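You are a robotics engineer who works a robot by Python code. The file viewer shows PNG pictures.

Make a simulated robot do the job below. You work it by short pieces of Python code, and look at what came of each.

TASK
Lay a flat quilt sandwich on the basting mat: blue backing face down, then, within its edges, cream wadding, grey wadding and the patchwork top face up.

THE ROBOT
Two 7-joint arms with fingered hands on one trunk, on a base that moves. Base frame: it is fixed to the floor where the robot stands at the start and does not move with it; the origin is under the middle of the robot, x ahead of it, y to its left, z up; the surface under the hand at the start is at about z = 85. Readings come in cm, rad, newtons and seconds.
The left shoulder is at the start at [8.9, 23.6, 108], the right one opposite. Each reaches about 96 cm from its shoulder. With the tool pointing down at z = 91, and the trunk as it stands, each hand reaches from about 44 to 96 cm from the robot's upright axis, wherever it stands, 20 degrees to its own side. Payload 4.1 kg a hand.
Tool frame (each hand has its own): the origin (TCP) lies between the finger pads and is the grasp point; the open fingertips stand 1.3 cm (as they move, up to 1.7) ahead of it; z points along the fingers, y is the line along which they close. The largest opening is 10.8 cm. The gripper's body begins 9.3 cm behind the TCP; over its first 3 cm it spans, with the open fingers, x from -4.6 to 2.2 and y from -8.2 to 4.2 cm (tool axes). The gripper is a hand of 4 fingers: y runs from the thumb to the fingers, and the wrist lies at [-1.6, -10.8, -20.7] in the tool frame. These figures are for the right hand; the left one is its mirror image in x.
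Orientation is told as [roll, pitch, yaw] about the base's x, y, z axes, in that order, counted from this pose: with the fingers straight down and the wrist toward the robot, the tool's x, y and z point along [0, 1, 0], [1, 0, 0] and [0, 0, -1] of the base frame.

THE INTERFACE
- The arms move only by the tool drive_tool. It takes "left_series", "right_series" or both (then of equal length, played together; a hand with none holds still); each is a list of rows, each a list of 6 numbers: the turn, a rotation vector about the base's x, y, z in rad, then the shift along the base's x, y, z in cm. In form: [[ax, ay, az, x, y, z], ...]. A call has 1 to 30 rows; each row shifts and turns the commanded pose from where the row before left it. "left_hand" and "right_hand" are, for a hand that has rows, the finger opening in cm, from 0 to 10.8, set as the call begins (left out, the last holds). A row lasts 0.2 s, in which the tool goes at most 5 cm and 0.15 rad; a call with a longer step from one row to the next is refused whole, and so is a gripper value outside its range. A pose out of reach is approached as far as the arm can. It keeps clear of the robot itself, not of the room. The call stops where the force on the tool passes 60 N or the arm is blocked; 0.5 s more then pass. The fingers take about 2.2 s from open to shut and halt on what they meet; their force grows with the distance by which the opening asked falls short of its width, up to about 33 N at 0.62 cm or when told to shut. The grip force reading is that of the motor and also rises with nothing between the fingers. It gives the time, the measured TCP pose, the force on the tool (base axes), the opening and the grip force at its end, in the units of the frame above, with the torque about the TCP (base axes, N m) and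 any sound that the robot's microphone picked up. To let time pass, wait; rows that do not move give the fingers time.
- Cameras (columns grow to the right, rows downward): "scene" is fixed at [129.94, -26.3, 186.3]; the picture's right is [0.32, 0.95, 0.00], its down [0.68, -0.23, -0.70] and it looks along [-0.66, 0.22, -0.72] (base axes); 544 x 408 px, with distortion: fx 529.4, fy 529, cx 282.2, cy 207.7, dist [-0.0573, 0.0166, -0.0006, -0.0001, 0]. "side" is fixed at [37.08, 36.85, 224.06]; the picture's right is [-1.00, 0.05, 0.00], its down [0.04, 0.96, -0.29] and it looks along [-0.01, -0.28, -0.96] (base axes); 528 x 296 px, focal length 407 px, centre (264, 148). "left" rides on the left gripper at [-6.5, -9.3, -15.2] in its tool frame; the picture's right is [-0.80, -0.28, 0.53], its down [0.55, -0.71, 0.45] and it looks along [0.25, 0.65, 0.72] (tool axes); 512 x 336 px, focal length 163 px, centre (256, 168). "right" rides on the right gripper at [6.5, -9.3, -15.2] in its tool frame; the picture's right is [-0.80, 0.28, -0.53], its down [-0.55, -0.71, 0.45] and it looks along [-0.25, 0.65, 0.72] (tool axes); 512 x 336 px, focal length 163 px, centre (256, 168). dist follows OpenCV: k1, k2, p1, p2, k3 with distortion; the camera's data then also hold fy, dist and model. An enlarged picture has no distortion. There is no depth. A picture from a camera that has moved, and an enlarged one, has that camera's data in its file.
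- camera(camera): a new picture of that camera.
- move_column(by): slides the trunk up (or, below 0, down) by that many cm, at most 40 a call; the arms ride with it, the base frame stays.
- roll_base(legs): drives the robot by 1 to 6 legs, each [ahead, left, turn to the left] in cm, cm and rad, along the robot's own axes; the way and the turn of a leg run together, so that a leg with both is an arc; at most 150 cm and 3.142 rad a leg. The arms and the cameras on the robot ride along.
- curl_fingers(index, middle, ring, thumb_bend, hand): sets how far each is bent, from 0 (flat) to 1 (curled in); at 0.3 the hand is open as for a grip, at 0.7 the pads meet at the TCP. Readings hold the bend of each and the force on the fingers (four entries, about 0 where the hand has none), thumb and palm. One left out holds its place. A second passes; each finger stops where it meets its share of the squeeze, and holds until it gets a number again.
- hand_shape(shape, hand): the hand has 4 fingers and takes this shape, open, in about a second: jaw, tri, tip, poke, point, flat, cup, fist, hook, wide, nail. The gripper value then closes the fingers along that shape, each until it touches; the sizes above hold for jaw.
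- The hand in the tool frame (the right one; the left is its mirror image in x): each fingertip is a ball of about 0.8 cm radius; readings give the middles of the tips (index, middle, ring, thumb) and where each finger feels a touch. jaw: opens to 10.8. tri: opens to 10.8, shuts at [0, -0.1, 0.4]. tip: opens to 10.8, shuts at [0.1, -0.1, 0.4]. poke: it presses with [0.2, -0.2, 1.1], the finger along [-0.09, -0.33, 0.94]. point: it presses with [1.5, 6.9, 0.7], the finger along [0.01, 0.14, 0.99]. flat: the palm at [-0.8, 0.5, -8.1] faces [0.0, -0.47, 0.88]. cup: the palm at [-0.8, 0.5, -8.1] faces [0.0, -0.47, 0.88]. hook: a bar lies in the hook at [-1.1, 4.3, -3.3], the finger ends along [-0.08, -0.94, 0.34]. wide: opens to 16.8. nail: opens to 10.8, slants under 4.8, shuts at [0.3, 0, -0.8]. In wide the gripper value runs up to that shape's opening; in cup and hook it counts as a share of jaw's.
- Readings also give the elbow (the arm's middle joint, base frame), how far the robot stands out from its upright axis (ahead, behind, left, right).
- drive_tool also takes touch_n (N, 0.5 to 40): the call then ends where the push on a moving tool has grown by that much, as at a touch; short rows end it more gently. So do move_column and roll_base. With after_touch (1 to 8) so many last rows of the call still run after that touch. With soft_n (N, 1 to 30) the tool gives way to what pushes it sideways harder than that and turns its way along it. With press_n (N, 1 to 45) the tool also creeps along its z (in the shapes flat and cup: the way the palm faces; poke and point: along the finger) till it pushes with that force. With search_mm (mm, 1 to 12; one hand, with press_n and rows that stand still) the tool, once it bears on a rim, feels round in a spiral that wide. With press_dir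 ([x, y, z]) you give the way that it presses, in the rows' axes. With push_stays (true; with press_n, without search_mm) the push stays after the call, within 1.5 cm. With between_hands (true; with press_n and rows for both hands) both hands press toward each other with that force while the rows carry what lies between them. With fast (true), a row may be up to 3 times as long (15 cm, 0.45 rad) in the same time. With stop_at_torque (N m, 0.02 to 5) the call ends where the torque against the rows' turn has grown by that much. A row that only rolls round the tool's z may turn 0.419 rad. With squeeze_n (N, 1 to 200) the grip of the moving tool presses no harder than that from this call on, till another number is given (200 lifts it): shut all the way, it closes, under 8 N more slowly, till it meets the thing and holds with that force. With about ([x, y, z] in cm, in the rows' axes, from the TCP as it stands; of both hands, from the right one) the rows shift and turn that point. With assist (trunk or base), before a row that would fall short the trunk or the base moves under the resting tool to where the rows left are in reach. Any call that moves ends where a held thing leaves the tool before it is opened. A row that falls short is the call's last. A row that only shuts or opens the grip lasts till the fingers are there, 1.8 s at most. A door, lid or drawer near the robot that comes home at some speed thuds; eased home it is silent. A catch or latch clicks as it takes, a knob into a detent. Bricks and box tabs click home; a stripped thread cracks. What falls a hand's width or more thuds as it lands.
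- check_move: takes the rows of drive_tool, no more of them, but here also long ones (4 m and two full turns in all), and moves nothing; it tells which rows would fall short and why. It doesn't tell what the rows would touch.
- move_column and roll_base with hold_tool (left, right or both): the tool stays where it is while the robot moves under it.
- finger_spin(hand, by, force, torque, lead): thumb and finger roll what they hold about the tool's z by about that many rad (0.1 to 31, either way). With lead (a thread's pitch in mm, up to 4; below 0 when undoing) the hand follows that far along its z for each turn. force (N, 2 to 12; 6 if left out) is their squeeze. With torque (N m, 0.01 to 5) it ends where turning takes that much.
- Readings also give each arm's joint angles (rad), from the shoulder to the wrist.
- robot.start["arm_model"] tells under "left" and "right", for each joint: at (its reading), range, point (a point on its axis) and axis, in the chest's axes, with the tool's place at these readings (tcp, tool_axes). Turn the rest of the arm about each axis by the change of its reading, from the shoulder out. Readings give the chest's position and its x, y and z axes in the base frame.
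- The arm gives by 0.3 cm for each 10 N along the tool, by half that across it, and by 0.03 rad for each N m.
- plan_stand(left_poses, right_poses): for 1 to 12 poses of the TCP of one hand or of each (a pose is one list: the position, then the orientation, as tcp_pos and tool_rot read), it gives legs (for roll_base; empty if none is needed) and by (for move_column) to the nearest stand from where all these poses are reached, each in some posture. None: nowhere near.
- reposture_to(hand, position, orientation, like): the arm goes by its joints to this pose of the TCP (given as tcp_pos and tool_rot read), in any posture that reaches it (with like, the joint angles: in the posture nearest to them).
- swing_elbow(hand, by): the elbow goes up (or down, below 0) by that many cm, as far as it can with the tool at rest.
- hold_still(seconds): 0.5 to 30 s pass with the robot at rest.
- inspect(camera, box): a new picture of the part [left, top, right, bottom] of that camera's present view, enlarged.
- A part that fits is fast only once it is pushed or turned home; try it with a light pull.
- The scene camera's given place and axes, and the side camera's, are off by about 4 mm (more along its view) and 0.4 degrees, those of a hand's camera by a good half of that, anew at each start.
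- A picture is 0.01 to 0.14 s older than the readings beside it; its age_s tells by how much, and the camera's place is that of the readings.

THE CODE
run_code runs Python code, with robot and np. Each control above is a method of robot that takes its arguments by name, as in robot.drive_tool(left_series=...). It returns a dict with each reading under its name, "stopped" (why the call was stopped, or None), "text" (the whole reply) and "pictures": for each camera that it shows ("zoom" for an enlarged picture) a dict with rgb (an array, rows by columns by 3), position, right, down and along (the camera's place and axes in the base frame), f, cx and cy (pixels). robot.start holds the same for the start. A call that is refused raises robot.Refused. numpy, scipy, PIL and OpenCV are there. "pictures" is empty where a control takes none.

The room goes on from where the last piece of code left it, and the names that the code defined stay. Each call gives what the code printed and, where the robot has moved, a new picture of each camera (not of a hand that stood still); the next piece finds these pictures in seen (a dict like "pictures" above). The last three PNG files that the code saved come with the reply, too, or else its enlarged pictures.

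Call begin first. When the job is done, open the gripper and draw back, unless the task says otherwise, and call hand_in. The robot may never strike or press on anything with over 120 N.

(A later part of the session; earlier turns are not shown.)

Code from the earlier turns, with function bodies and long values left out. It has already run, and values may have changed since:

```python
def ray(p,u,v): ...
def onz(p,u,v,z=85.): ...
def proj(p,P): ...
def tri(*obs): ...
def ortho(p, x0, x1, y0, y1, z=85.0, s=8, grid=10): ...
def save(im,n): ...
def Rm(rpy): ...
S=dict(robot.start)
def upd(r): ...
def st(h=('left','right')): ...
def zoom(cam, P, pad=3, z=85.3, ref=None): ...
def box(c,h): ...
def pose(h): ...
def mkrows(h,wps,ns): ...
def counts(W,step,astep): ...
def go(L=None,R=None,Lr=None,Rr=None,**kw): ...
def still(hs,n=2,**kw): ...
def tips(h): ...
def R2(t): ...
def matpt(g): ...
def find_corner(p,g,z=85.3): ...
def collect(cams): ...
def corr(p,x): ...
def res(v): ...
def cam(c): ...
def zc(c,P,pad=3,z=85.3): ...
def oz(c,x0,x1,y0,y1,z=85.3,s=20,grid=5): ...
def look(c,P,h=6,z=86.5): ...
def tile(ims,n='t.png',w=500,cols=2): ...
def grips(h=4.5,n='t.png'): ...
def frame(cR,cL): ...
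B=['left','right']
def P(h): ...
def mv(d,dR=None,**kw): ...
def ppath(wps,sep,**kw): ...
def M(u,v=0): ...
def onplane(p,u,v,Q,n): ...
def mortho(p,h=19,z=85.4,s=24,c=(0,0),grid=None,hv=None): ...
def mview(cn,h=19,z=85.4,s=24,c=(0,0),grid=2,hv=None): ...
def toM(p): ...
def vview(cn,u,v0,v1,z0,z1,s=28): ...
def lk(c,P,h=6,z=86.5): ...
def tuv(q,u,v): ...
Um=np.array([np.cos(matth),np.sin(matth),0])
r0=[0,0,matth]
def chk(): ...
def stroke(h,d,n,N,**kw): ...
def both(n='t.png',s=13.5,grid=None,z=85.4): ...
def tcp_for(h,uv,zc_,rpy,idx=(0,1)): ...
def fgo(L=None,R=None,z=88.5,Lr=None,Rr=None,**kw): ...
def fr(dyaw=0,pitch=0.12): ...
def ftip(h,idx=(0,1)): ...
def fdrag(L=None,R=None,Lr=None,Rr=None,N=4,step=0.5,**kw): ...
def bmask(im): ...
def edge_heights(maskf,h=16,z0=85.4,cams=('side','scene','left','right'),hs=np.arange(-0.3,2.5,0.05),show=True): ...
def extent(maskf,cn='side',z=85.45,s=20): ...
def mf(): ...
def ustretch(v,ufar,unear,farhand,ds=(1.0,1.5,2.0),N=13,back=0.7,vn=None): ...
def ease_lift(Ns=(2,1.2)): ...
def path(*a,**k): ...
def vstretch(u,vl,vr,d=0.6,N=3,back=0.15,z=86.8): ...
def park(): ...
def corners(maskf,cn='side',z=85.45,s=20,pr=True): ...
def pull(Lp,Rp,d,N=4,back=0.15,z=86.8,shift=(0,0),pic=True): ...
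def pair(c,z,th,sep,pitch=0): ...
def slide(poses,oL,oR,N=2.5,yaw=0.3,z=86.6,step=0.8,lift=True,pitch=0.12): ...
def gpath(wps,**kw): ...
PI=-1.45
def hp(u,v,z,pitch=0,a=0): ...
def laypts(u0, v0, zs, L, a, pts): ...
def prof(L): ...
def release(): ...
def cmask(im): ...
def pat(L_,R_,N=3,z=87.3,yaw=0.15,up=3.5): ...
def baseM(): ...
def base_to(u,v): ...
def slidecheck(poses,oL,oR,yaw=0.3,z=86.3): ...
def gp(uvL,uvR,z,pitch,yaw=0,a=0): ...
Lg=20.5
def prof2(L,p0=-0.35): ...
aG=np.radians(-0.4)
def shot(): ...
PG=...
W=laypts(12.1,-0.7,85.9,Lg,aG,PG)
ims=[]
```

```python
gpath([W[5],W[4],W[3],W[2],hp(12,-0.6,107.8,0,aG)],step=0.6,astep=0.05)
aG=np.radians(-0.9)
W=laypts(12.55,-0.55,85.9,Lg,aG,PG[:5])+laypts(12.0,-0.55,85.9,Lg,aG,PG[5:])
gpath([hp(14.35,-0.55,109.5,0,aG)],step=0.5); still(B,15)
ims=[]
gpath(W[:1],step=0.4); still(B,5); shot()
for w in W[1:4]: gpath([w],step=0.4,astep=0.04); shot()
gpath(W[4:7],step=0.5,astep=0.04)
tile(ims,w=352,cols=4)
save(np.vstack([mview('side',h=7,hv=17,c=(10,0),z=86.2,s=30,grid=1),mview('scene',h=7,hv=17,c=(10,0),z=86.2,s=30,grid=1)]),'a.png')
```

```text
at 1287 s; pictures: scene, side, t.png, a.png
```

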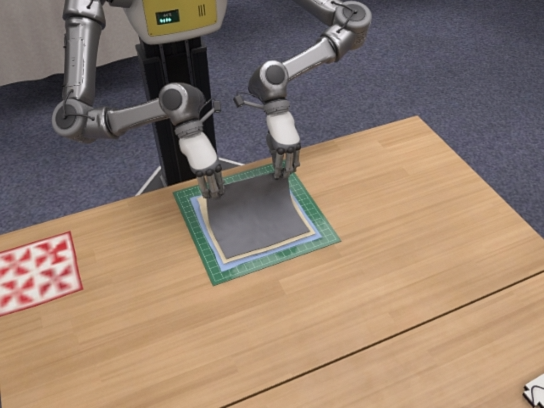

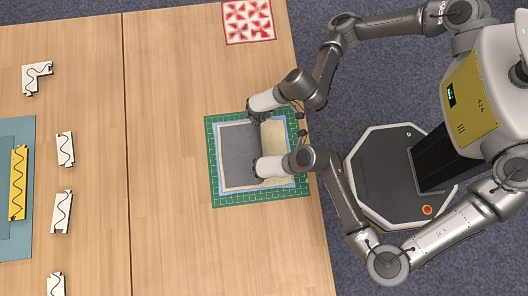

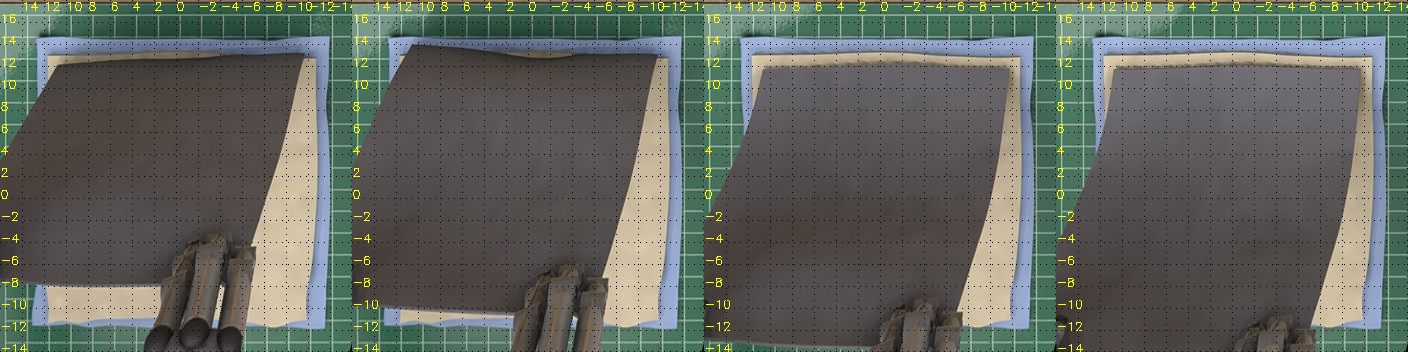

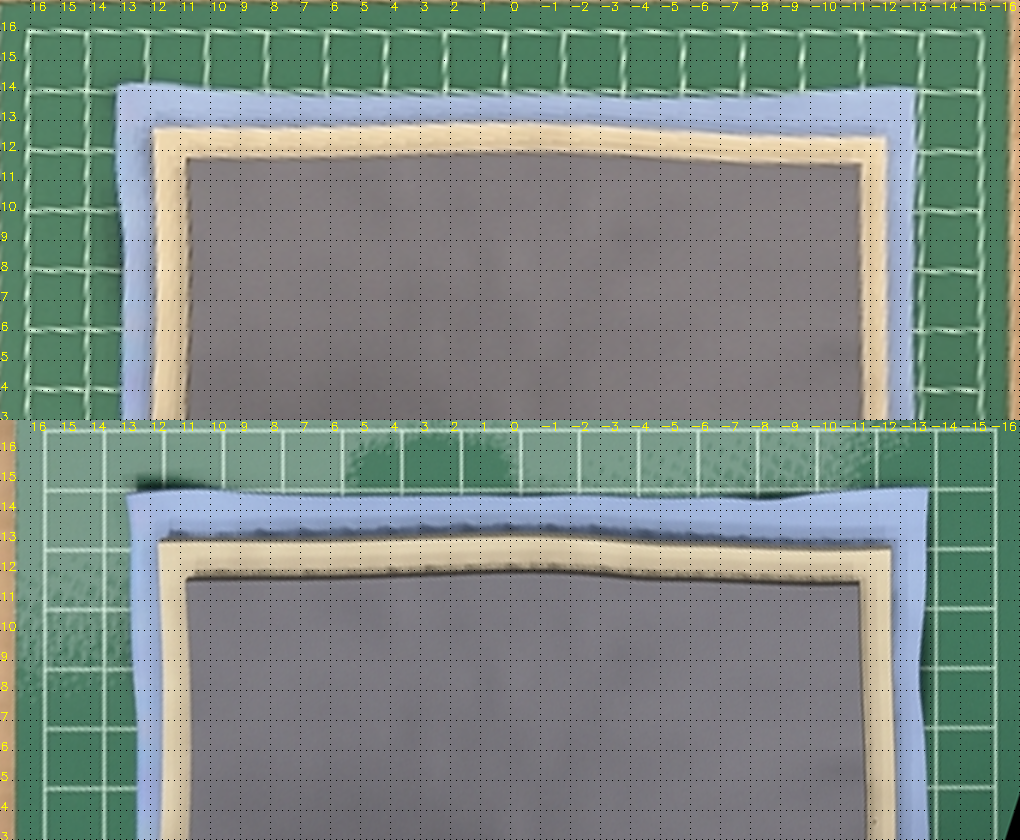

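```python
gpath(W[7:],step=0.35,astep=0.035); st()
save(np.hstack([mview('scene',h=17,hv=17,c=(0,0),z=86.15,s=20,grid=None),mview('side',h=17,hv=17,c=(0,0),z=86.15,s=20,grid=None)]),'a.png')
tile([look('left',M(-9,8),6,86.5),look('right',M(-9,-9),6,86.5)],w=512)
```

```text
left pos [29.45, 5.28, 88.51] rot [-0.056, -0.597, 0.068] F [0.3, -1.4, 0.3] w 0.0 gf 6.2 ff [0.1, 0.0, 0.1, 0.0, 0.0, 0.1]
right pos [30.97, -11.52, 88.48] rot [0.063, -0.596, 0.079] F [-1.0, 1.2, -0.5] w 0.0 gf 6.3 ff [0.1, 0.1, 0.0, 0.0, 0.1, 0.1]
t 1293.9 stopped None
at 1294 s; pictures: scene, right, left, side, a.png, t.png
```

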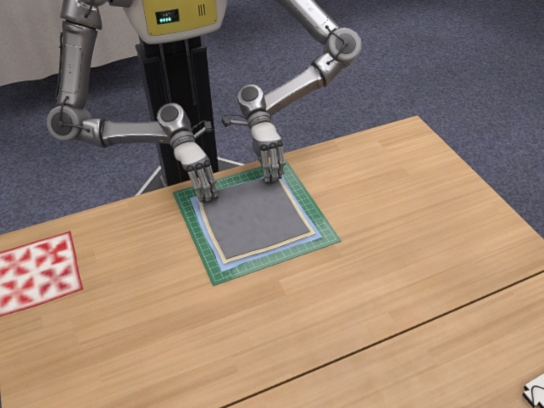

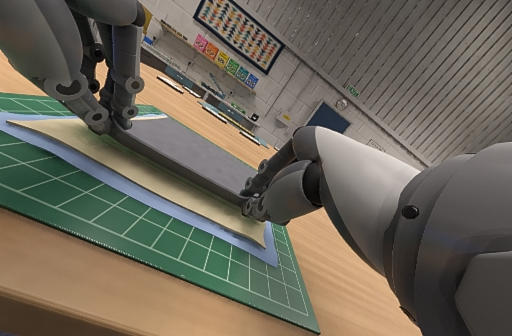

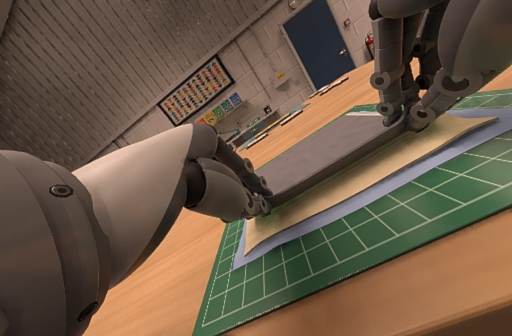

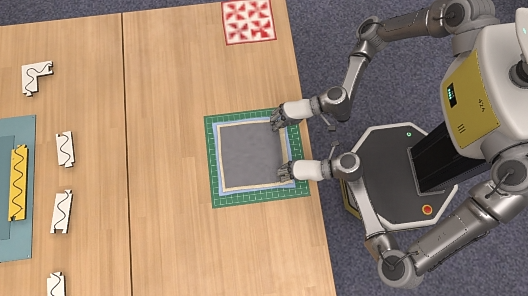

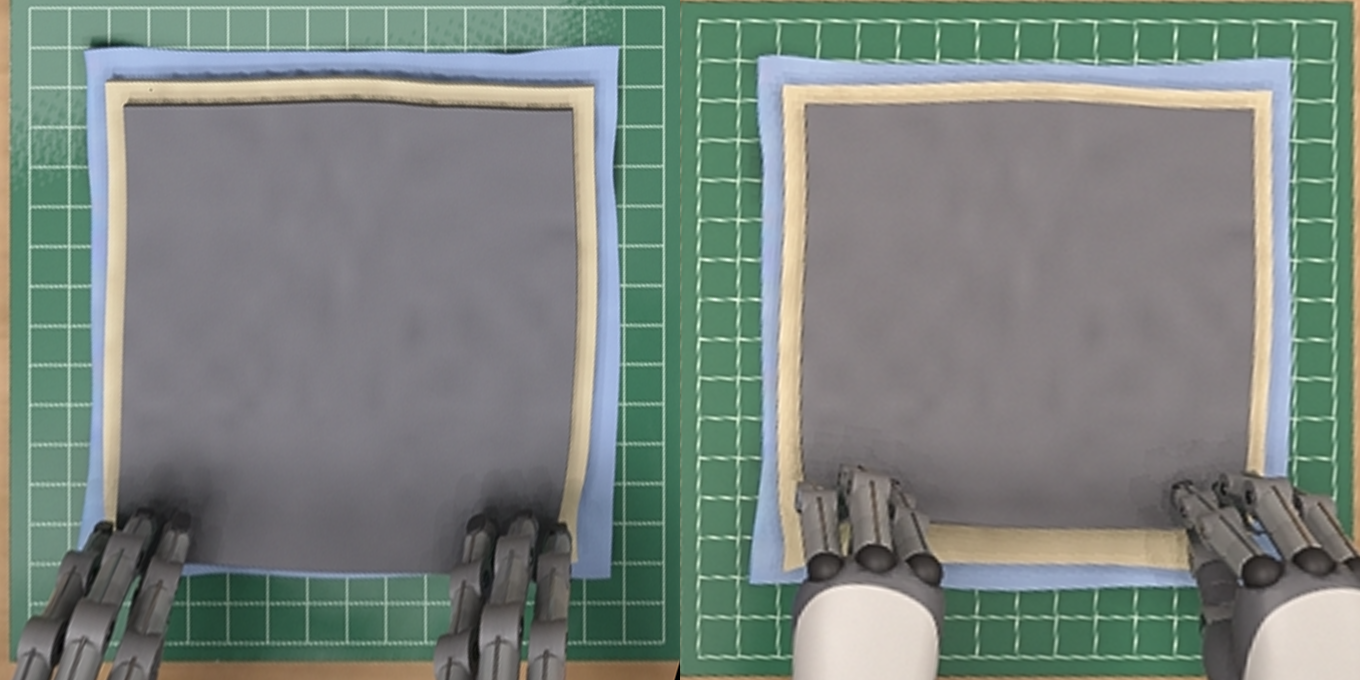

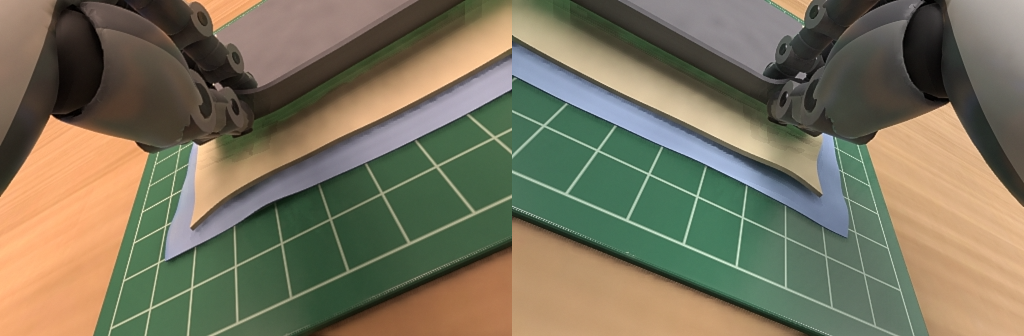

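```python
release()
mv(-4.0*Um+[0,0,1.0],step=0.8)
low=[look('left',M(-10,0),14,86),look('right',M(-10,0),14,86)]
mv(np.array([-3,0,10]),step=2)
for h in B: upd(robot.hand_shape(shape='jaw',hand=h))
def park2(): go(L=[*M(-6,27),106],R=[*M(-6,-25),106],Lr=r0,Rr=r0,left_hand=8,right_hand=8)
park2()
both('a.png',s=18,z=86.15); tile(low,'b.png',w=512)
```

```text
left pos [29.47, 5.39, 88.89] rot [-0.056, -0.597, 0.068] F [-0.2, -0.4, 0.2] w 3.37 gf 0.1 ff [0.0, 0.0, 0.0, 0.0, 0.1, 0.1]
right pos [30.88, -11.46, 88.82] rot [0.063, -0.597, 0.079] F [0.0, -0.4, -0.4] w 1.95 gf 0.2 ff [0.0, 0.0, 0.2, 0.1, 0.1, 0.1]
t 1297.9 stopped None
[[32.52  4.77 90.55]
 [32.23  6.61 90.29]
 [31.89  8.26 90.35]
 [28.44  5.38 87.86]] [[ 32.66 -10.53  89.62]
 [ 32.8  -12.27  89.59]
 [ 32.94 -14.1   89.74]
 [ 29.9  -11.54  87.79]]
left pos [25.56, 4.89, 89.12] rot [-0.056, -0.597, 0.068] F [0.1, -1.3, -0.1] w 3.68 gf 0.1 ff [0.1, 0.0, 0.0, 0.1, 0.1, 0.0]
right pos [27.08, -11.93, 89.17] rot [0.065, -0.598, 0.075] F [-0.1, 0.3, 1.0] w 3.65 gf 0.1 ff [0.1, 0.0, 0.0, 0.0, 0.0, 0.0]
t 1301.0 stopped None
at 1309 s; pictures: scene, right, left, side, t.png, a.png, b.png
```

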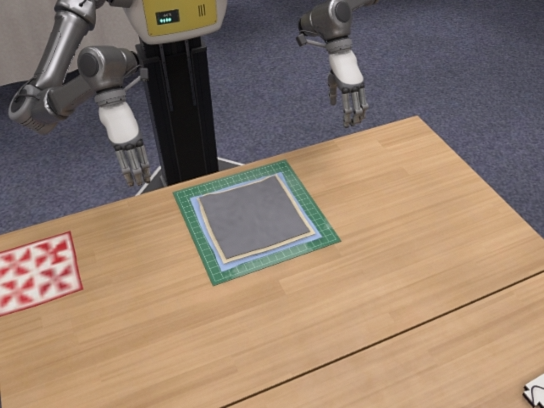

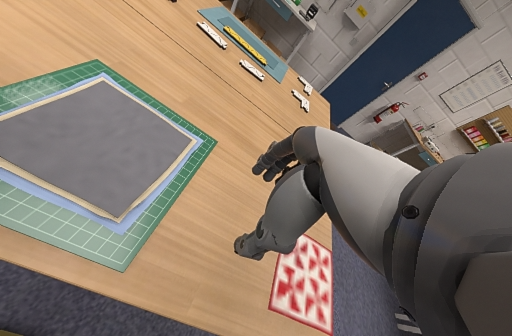

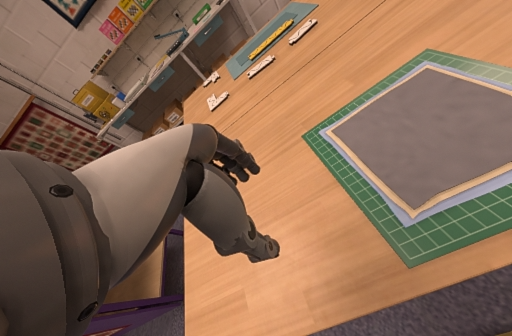

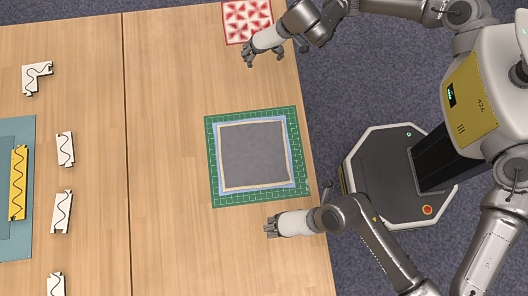

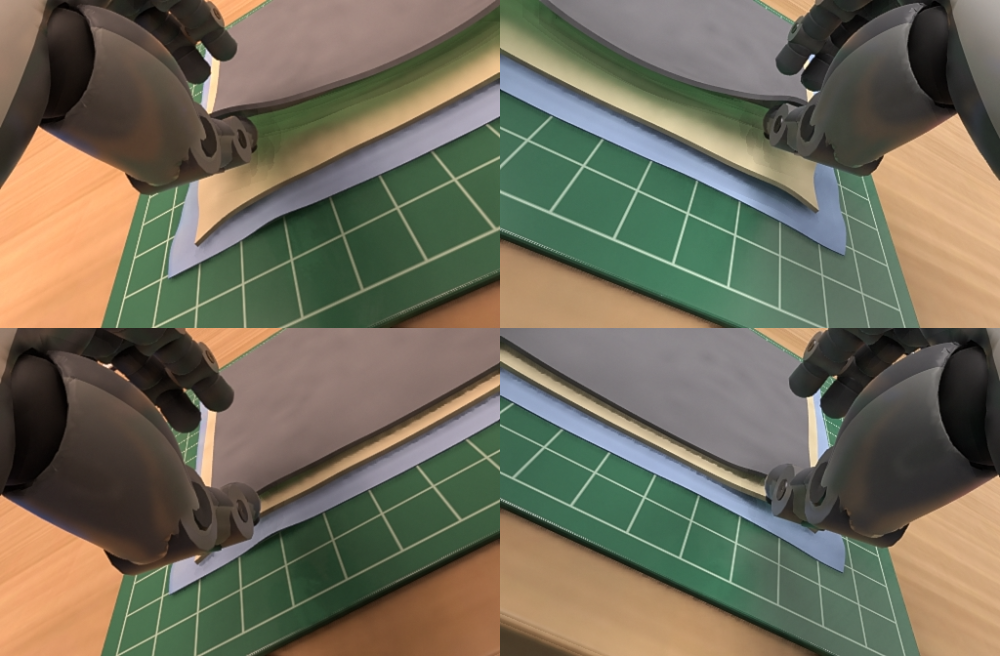

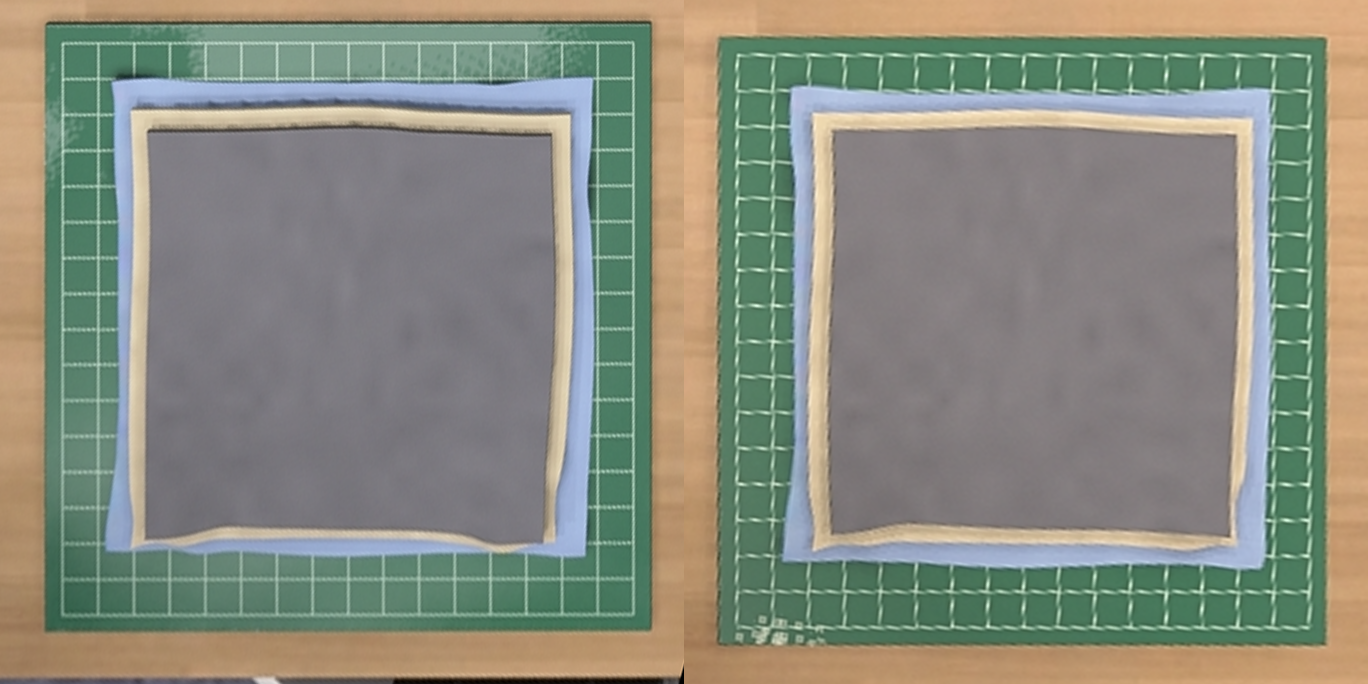

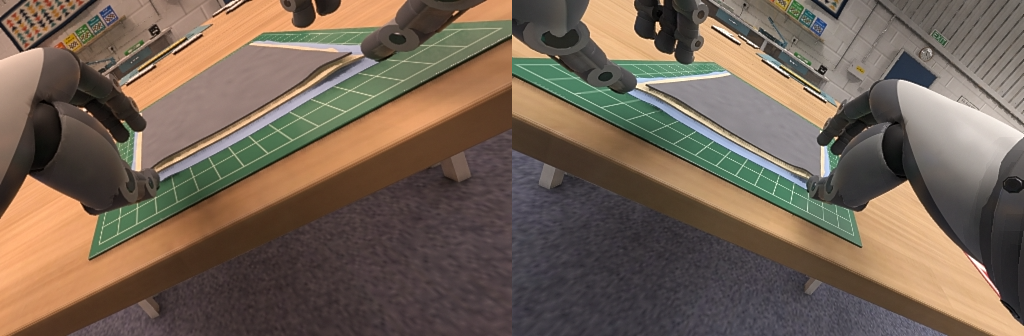

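```python
pat((-9.6,8.4),(-9.8,-8.9),N=4,z=87.4,yaw=0.2)
go(L=[*M(-8,16),108],R=[*M(-8,-12),108],Lr=r0,Rr=r0)
base_to(-70,-42)
both('a.png',s=18,z=86.15)
save(mview('side',h=14,hv=14,c=(-4,-54),z=85.15,s=22),'b.png')
PS=[(-4,-54.8,0),(-4,-44,0),(-4,-33,0),(-13,-33,0)]
slidecheck(PS,(-2,7.5),(-2,-7.5))
```

```text
[('left', [0.19, 0.51, 2.19]), ('right', [0.47, 0.18, 2.22])] [-9.64  8.4  86.74] [-9.8  -8.83 86.65]
base [-70.2 -41.9] [-27.94, -50.37, 0.09] None
every row is in reach
left fingertips at the last pose, as now bent (base frame): [[25.3, -29.8, 86.4], [25.8, -28.0, 86.3], [26.2, -26.3, 86.7], [16.4, -26.5, 87.6]]
right fingertips at the last pose, as now bent (base frame): [[26.6, -43.0, 86.2], [27.3, -44.7, 86.3], [28.0, -46.4, 86.7], [18.4, -47.9, 87.6]]
at 1324 s; pictures: scene, right, left, side, a.png, b.png
```

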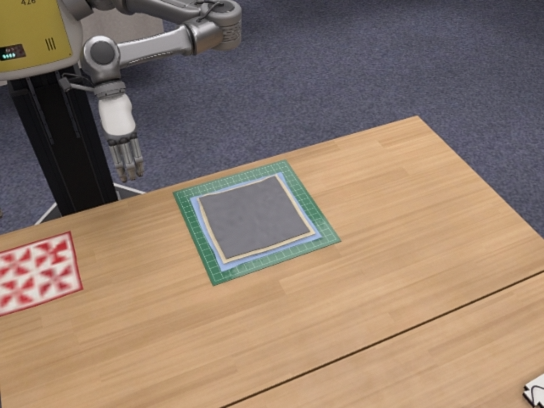

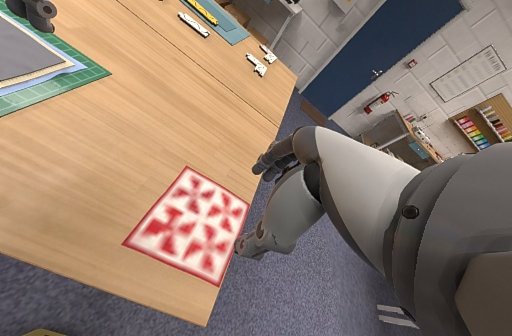

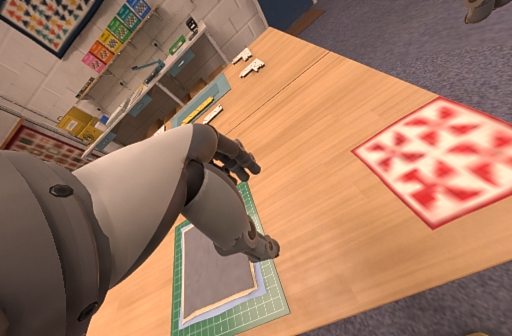

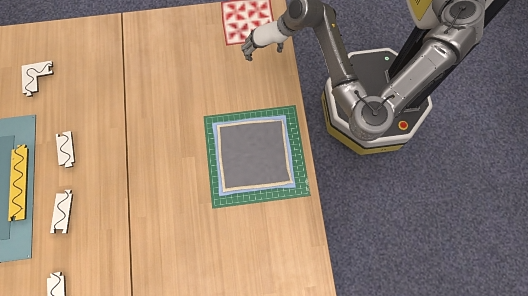

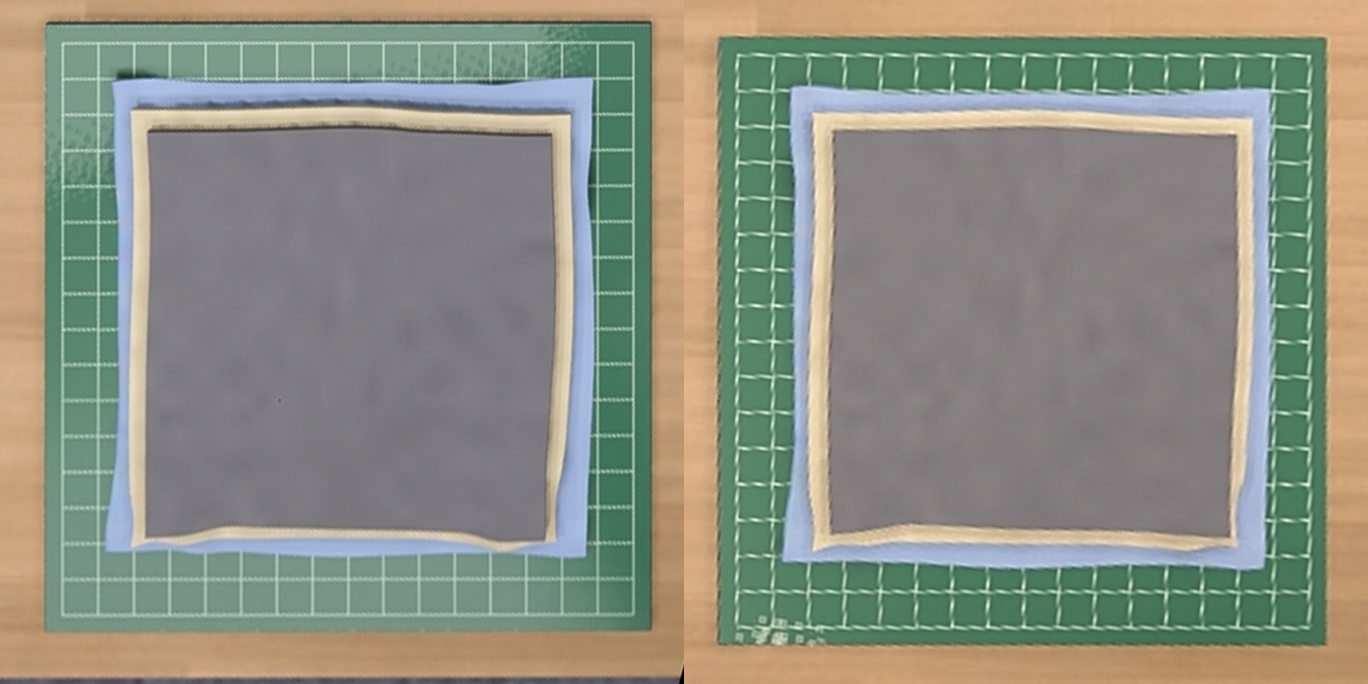

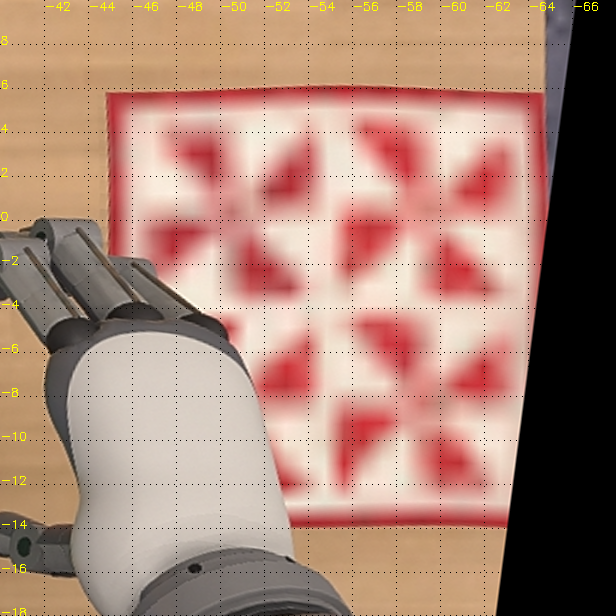

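```python
PS=[(-4.05,-54.8,0),(-4,-44,0),(-4,-33,0),(-13.2,-33,0)]
slide(PS,(-2,7.5),(-2,-7.5),z=86.5)
mv(np.array([0,0,6]))
base_to(-89,-33)
ROLL=0.14; sep=15.0; vg=-33.0
gpath([hp(-34,vg,97,-0.6),hp(-31,vg,85,PI),hp(-22,vg,85,PI)],check=True)
gpath([hp(-34,vg,97,-0.6),hp(-31,vg,85,PI)],left_hand=6,right_hand=6); st()
save(np.hstack([mview('scene',h=14,hv=14,c=(-14,-33),z=85.15,s=22),mview('side',h=14,hv=14,c=(-14,-33),z=85.15,s=22)]),'a.png')
tile([look('left',M(-22,-36),8,85),look('right',M(-22,-30),8,85)],w=512)
```

```text
[('left', [-0.02, 0.14, 1.51]), ('right', [0.17, 0.0, 1.58])] [ -6.05 -47.21  85.91] [ -6.12 -62.43  85.93]
[ -6.06 -36.36  85.99] [ -5.98 -51.5   85.9 ] [0.0, -1.0, 4.2] [-0.5, -1.3, 2.3]
[ -6.18 -25.58  85.95] [ -5.85 -40.36  85.92] [-0.2, -1.0, 2.0] [0.8, -1.6, 3.8]
[-15.2  -25.38  85.93] [-15.4  -40.43  85.98] [0.0, -0.3, 1.2] [0.5, -0.3, 0.4]
base [-89.3 -33.1] [-47.81, -43.42, 0.091] None
every row is in reach
left fingertips at the last pose, as now bent (base frame): [[19.4, -30.4, 89.8], [19.6, -28.5, 89.7], [19.2, -26.8, 89.8], [18.3, -29.1, 80.3]]
right fingertips at the last pose, as now bent (base frame): [[20.7, -43.6, 89.7], [21.1, -45.3, 89.7], [21.2, -47.3, 89.7], [19.7, -45.1, 80.3]]
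left pos [9.64, -30.28, 85.08] rot [-0.142, -1.452, 0.093] F [1.2, -0.5, 0.4] w 5.97 gf 0.0 ff [0.0, 0.0, 0.1, 0.1, 0.1, 0.1]
right pos [10.83, -45.39, 84.97] rot [0.154, -1.449, 0.083] F [0.9, 0.0, 0.0] w 5.99 gf 0.2 ff [0.1, 0.0, 0.0, 0.1, 0.1, 0.0]
t 1354.6 stopped None
at 1355 s; pictures: scene, right, left, side, a.png, t.png
```

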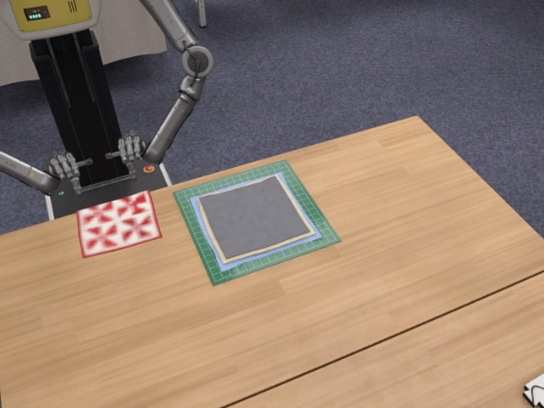

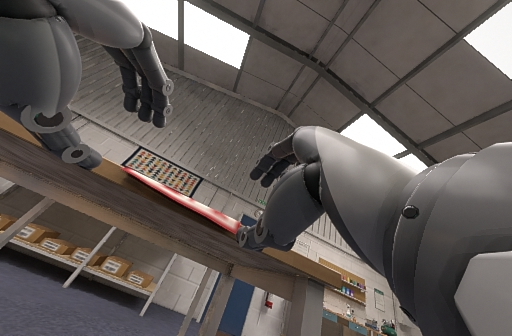

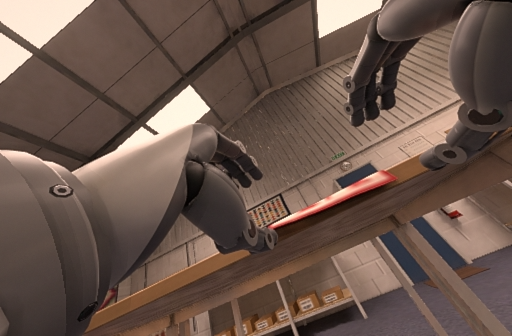

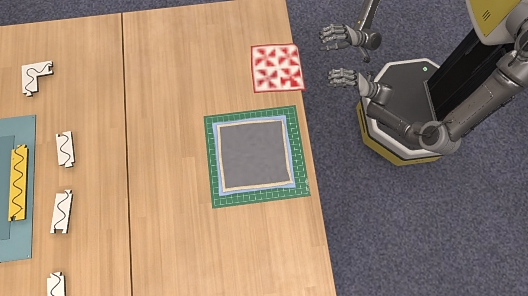

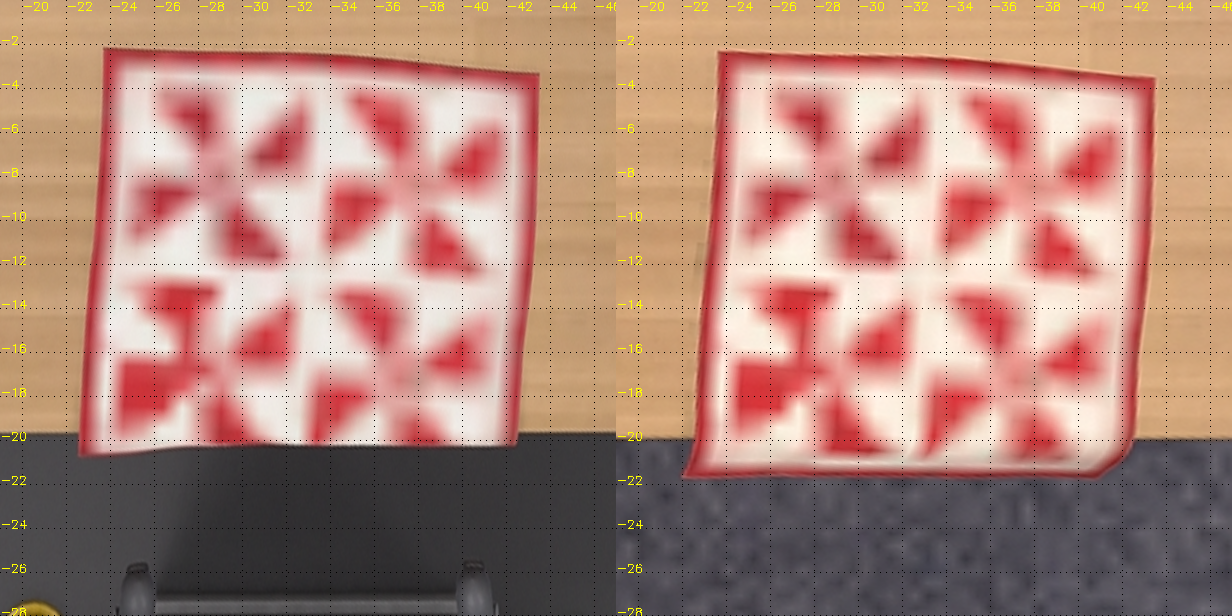

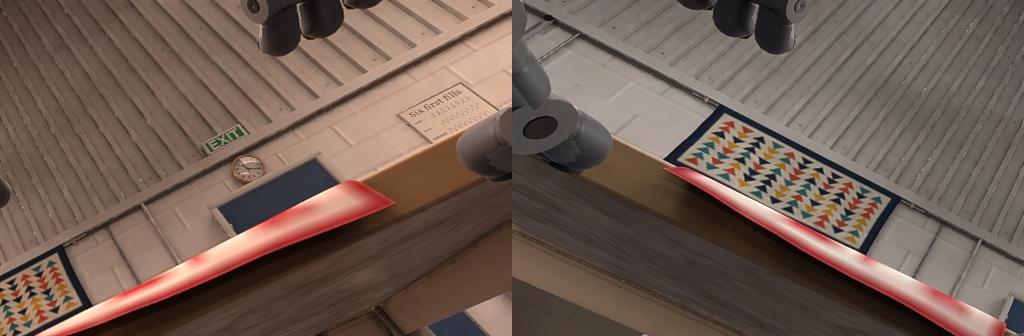

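```python
gpath([hp(-33,vg,97,-0.6)],left_hand=8,right_hand=8)
go(L=[*M(-24,-24),98],R=[*M(-24,-42),98],Lr=fr(-0.3),Rr=fr(0.3))
slide([(-12.7,-33.0,np.radians(-3.5)),(-13.15,-33,0)],(-2,7.5),(-2,-7.5),z=86.4,N=3,step=0.2)
go(L=[*M(-30,-24),98],R=[*M(-30,-42),98])
gpath([hp(-34,vg,97,-0.6),hp(-31,vg,85,PI)],left_hand=6,right_hand=6); st()
save(np.hstack([mview('scene',h=14,hv=14,c=(-14,-33),z=85.15,s=22),mview('side',h=14,hv=14,c=(-14,-33),z=85.15,s=22)]),'a.png')
gpath([hp(-25.5,vg,85,PI)],step=1.5)
Q=[lk('left',M(-21,-39),5,84),lk('right',M(-21,-27),5,84)]
tile([q['rgb'] for q in Q],w=512)
```

```text
[('left', [0.07, 0.07, 1.05]), ('right', [0.04, -0.17, 1.55])] [-14.3  -25.34  85.92] [-15.15 -40.41  86.03]
[-15.06 -25.57  85.99] [-15.29 -40.46  85.97] [0.8, 0.1, 2.6] [-1.1, 0.7, 4.2]
left pos [9.7, -30.53, 85.13] rot [-0.169, -1.455, 0.121] F [0.3, 0.4, -0.1] w 6.03 gf 0.0 ff [0.0, 0.0, 0.0, 0.1, 0.1, 0.0]
right pos [10.96, -45.37, 84.85] rot [0.133, -1.453, 0.1] F [0.4, 0.4, 0.3] w 5.95 gf 0.1 ff [0.0, 0.0, 0.1, 0.1, 0.0, 0.0]
t 1377.6 stopped None
at 1379 s; pictures: scene, right, left, side, a.png, t.png
```

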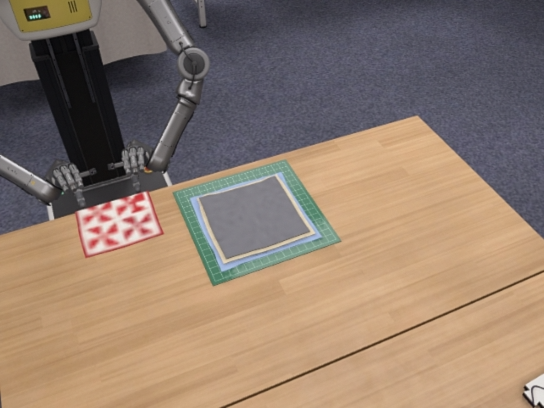

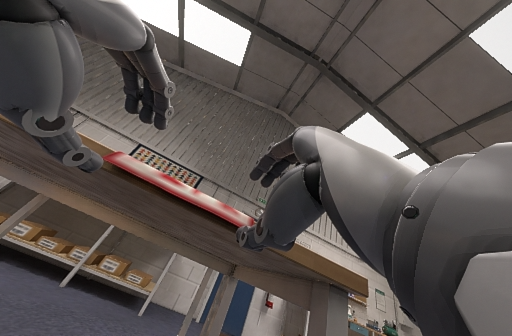

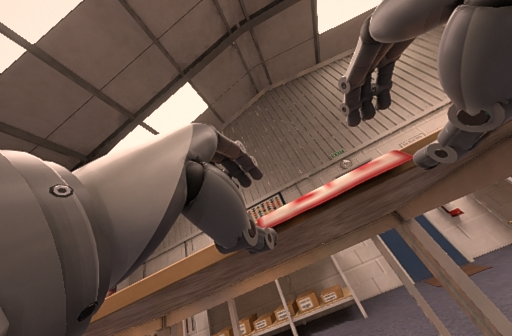

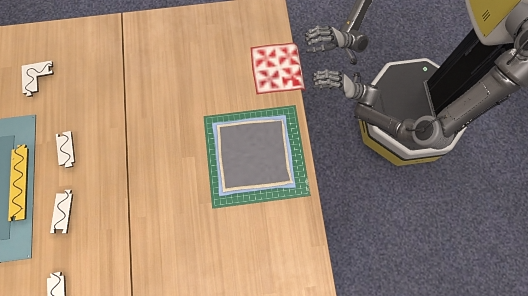

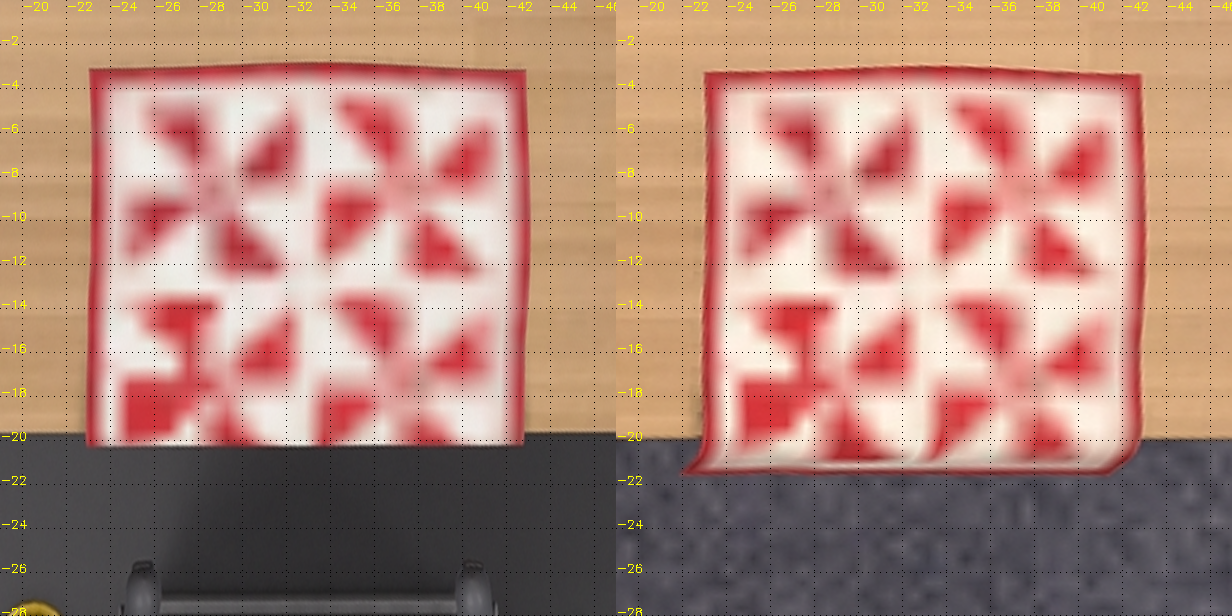

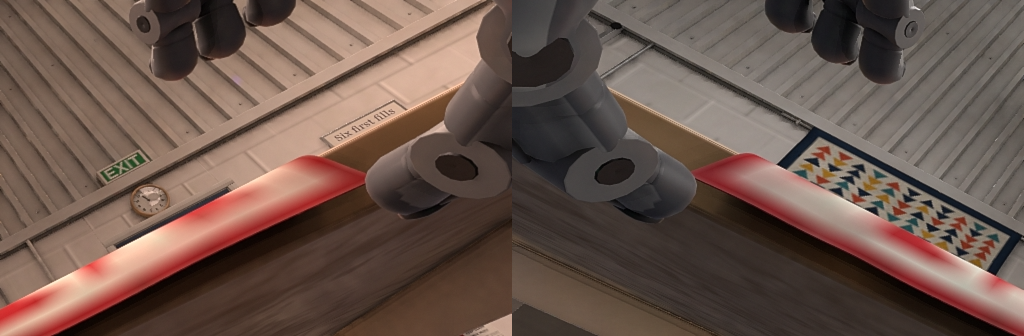

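```python
PJ=-1.55
gpath([hp(-25,vg,84.1,PJ)],step=0.6)
gpath([hp(-22.2,vg,84.1,PJ)],step=0.6); gpath([hp(-21.3,vg,84.1,PJ)],step=0.2); still(B,4); st(); print(ftip('left',(3,)),ftip('right',(3,)),S.get('left_mean force'),S.get('right_mean force'))
ims=[look('left',M(-21,-26),4,83),look('right',M(-21,-40),4,83)]
gpath([hp(-21.3,vg,87.5,PJ)],step=0.3); still(B,4); print(ftip('left',(3,)),ftip('right',(3,)),S.get('left_mean force'),S.get('right_mean force'))
ims+=[look('left',M(-21,-26),4,84),look('right',M(-21,-40),4,84)]
tile(ims)
save(mview('side',h=8,hv=14,c=(-20,-33),z=85.15,s=30),'a.png')
```

```text
left pos [19.31, -29.7, 84.01] rot [-0.137, -1.554, 0.093] F [-0.6, 0.6, 0.1] w 6.03 gf 0.1 ff [0.0, 0.0, 0.0, 0.0, 0.0, 0.1]
right pos [20.63, -44.51, 84.21] rot [0.412, -1.555, -0.181] F [0.0, 0.1, 0.3] w 5.95 gf 0.0 ff [0.1, 0.0, 0.0, 0.1, 0.0, 0.0]
t 1383.7 stopped None
[-21.04 -25.26  80.2 ] [-21.16 -40.83  80.43] [0.05, -0.04, 0.19] [-0.14, 0.18, 0.08]
[-21.1  -25.14  83.64] [-21.09 -40.88  83.65] [-0.08, 0.08, -0.04] [0.01, 0.05, -0.21]
at 1388 s; pictures: scene, right, left, side, t.png, a.png
```

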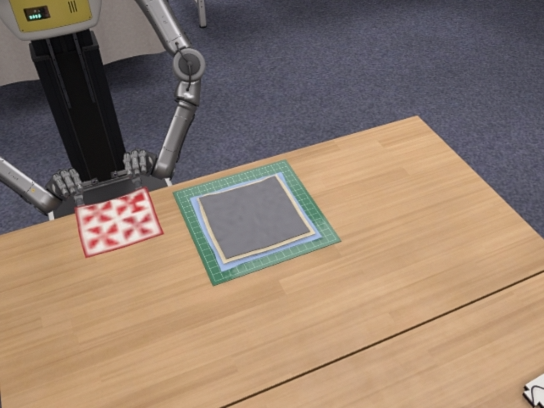

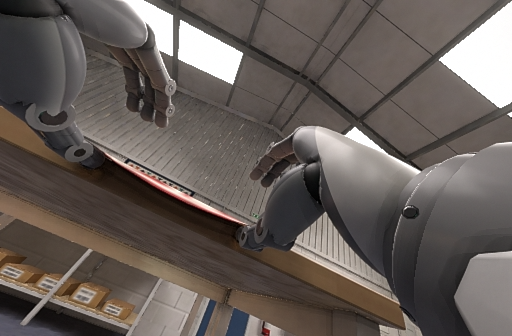

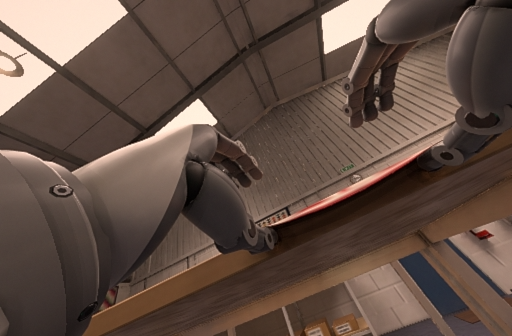

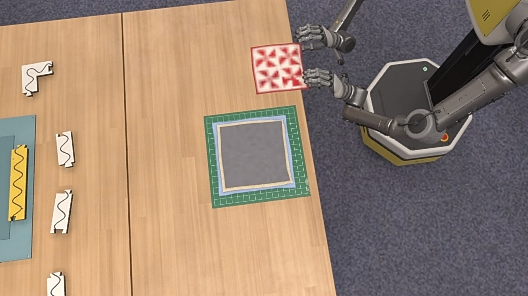

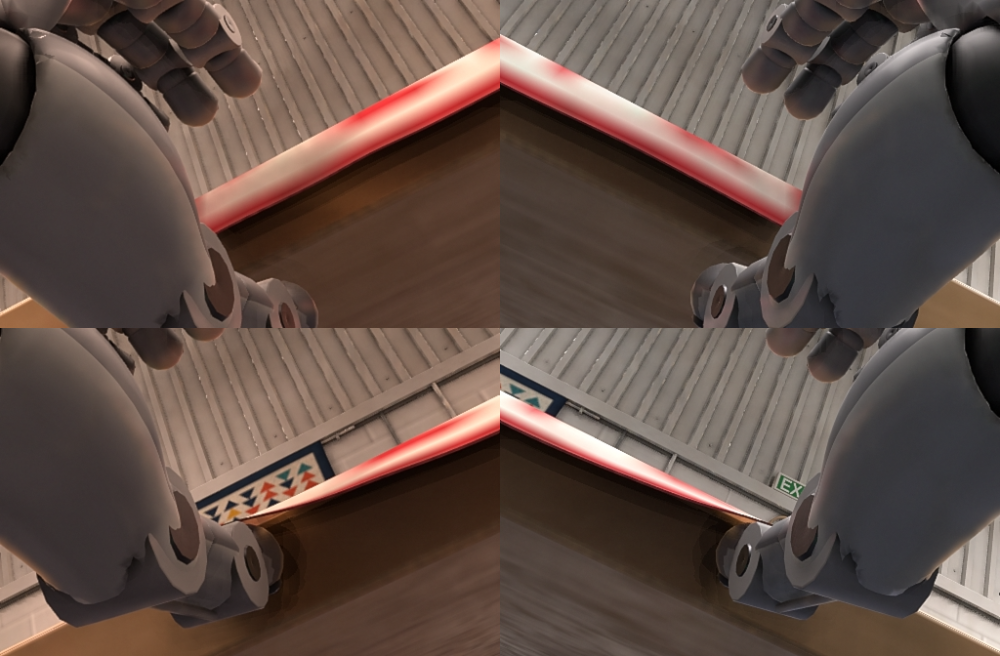

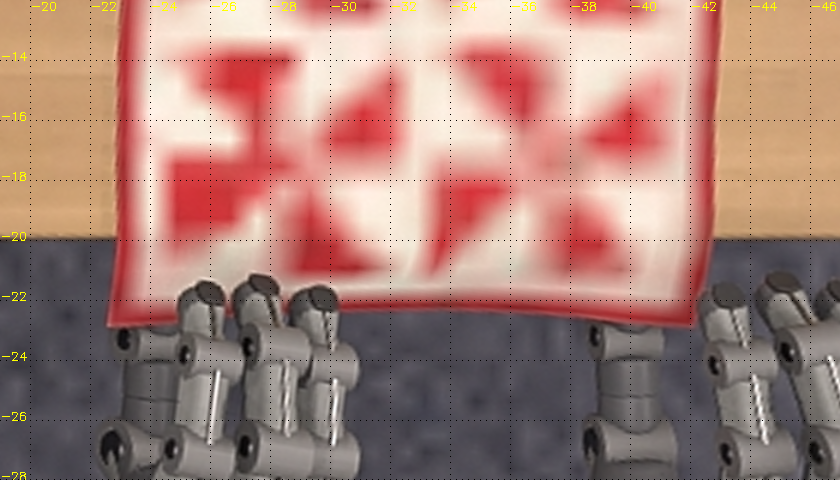

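```python
gpath([hp(-21.35,vg,85.7,PJ)],step=0.36,left_hand=1.2,right_hand=1.2); still(B,2); st()
still(B,10,left_hand=0,right_hand=0,squeeze_n=4); st(); print(S['left_fingertips'],S['right_fingertips'])
ims=[look('left',M(-21,-26),4,85.5),look('right',M(-21,-40),4,85.5)]
gpath([hp(-21.3,vg,89,-1.35)],step=0.6,astep=0.04); st()
ims+=[look('scene',M(-14,vg),12,87)]
gpath([hp(-19,vg,96,-0.9)],step=1.0,astep=0.06); st()
ims+=[look('scene',M(-14,vg),12,90)]
tile(ims)
```

```text
left pos [19.02, -29.5, 85.71] rot [-0.256, -1.55, 0.203] F [-0.3, 0.6, 0.5] w 1.21 gf 0.1 ff [0.0, 0.1, 0.0, 0.1, 0.0, 0.1]
right pos [20.57, -44.54, 85.6] rot [0.287, -1.549, -0.053] F [0.2, -0.3, -0.4] w 1.25 gf 0.0 ff [0.0, 0.1, 0.0, 0.0, 0.0, 0.1]
t 1389.8 stopped None
left pos [19.02, -29.52, 85.72] rot [-0.261, -1.549, 0.209] F [0.2, -1.7, 0.4] w 0.0 gf 4.0 ff [0.1, 0.1, 0.1, 0.0, 0.0, 0.0]
right pos [20.57, -44.53, 85.6] rot [0.298, -1.548, -0.065] F [-0.4, 0.6, -0.4] w 0.02 gf 4.1 ff [0.0, 0.0, 0.1, 0.0, 0.1, 0.0]
t 1392.4 stopped None
[[-0.92, 0.27, 0.46], [0.91, 0.46, 0.54], [2.65, 0.01, -0.02], [-0.11, -0.76, 0.48]] [[0.92, 0.43, 0.56], [-0.97, 0.27, 0.6], [-2.76, -0.01, 0.08], [0.12, -0.9, 0.49]]
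left pos [19.29, -29.45, 89.03] rot [-0.121, -1.352, 0.071] F [-0.4, -0.5, 0.6] w 0.0 gf 4.1 ff [0.1, 0.0, 0.0, 0.0, 0.0, 0.0]
right pos [20.67, -44.4, 89.04] rot [0.118, -1.351, 0.111] F [0.8, 0.0, -0.3] w 0.02 gf 4.0 ff [0.0, 0.0, 0.1, 0.1, 0.1, 0.0]
t 1394.2 stopped None
left pos [21.63, -29.55, 96.05] rot [-0.14, -0.9, 0.092] F [0.1, -0.2, 0.5] w 0.0 gf 4.0 ff [0.1, 0.0, 0.0, 0.0, 0.0, 0.0]
right pos [22.89, -44.31, 96.13] rot [0.154, -0.901, 0.08] F [0.0, -0.2, -0.9] w 0.02 gf 3.9 ff [0.1, 0.0, 0.1, 0.0, 0.1, 0.1]
t 1396.2 stopped None
at 1396 s; pictures: scene, right, left, side, t.png
```

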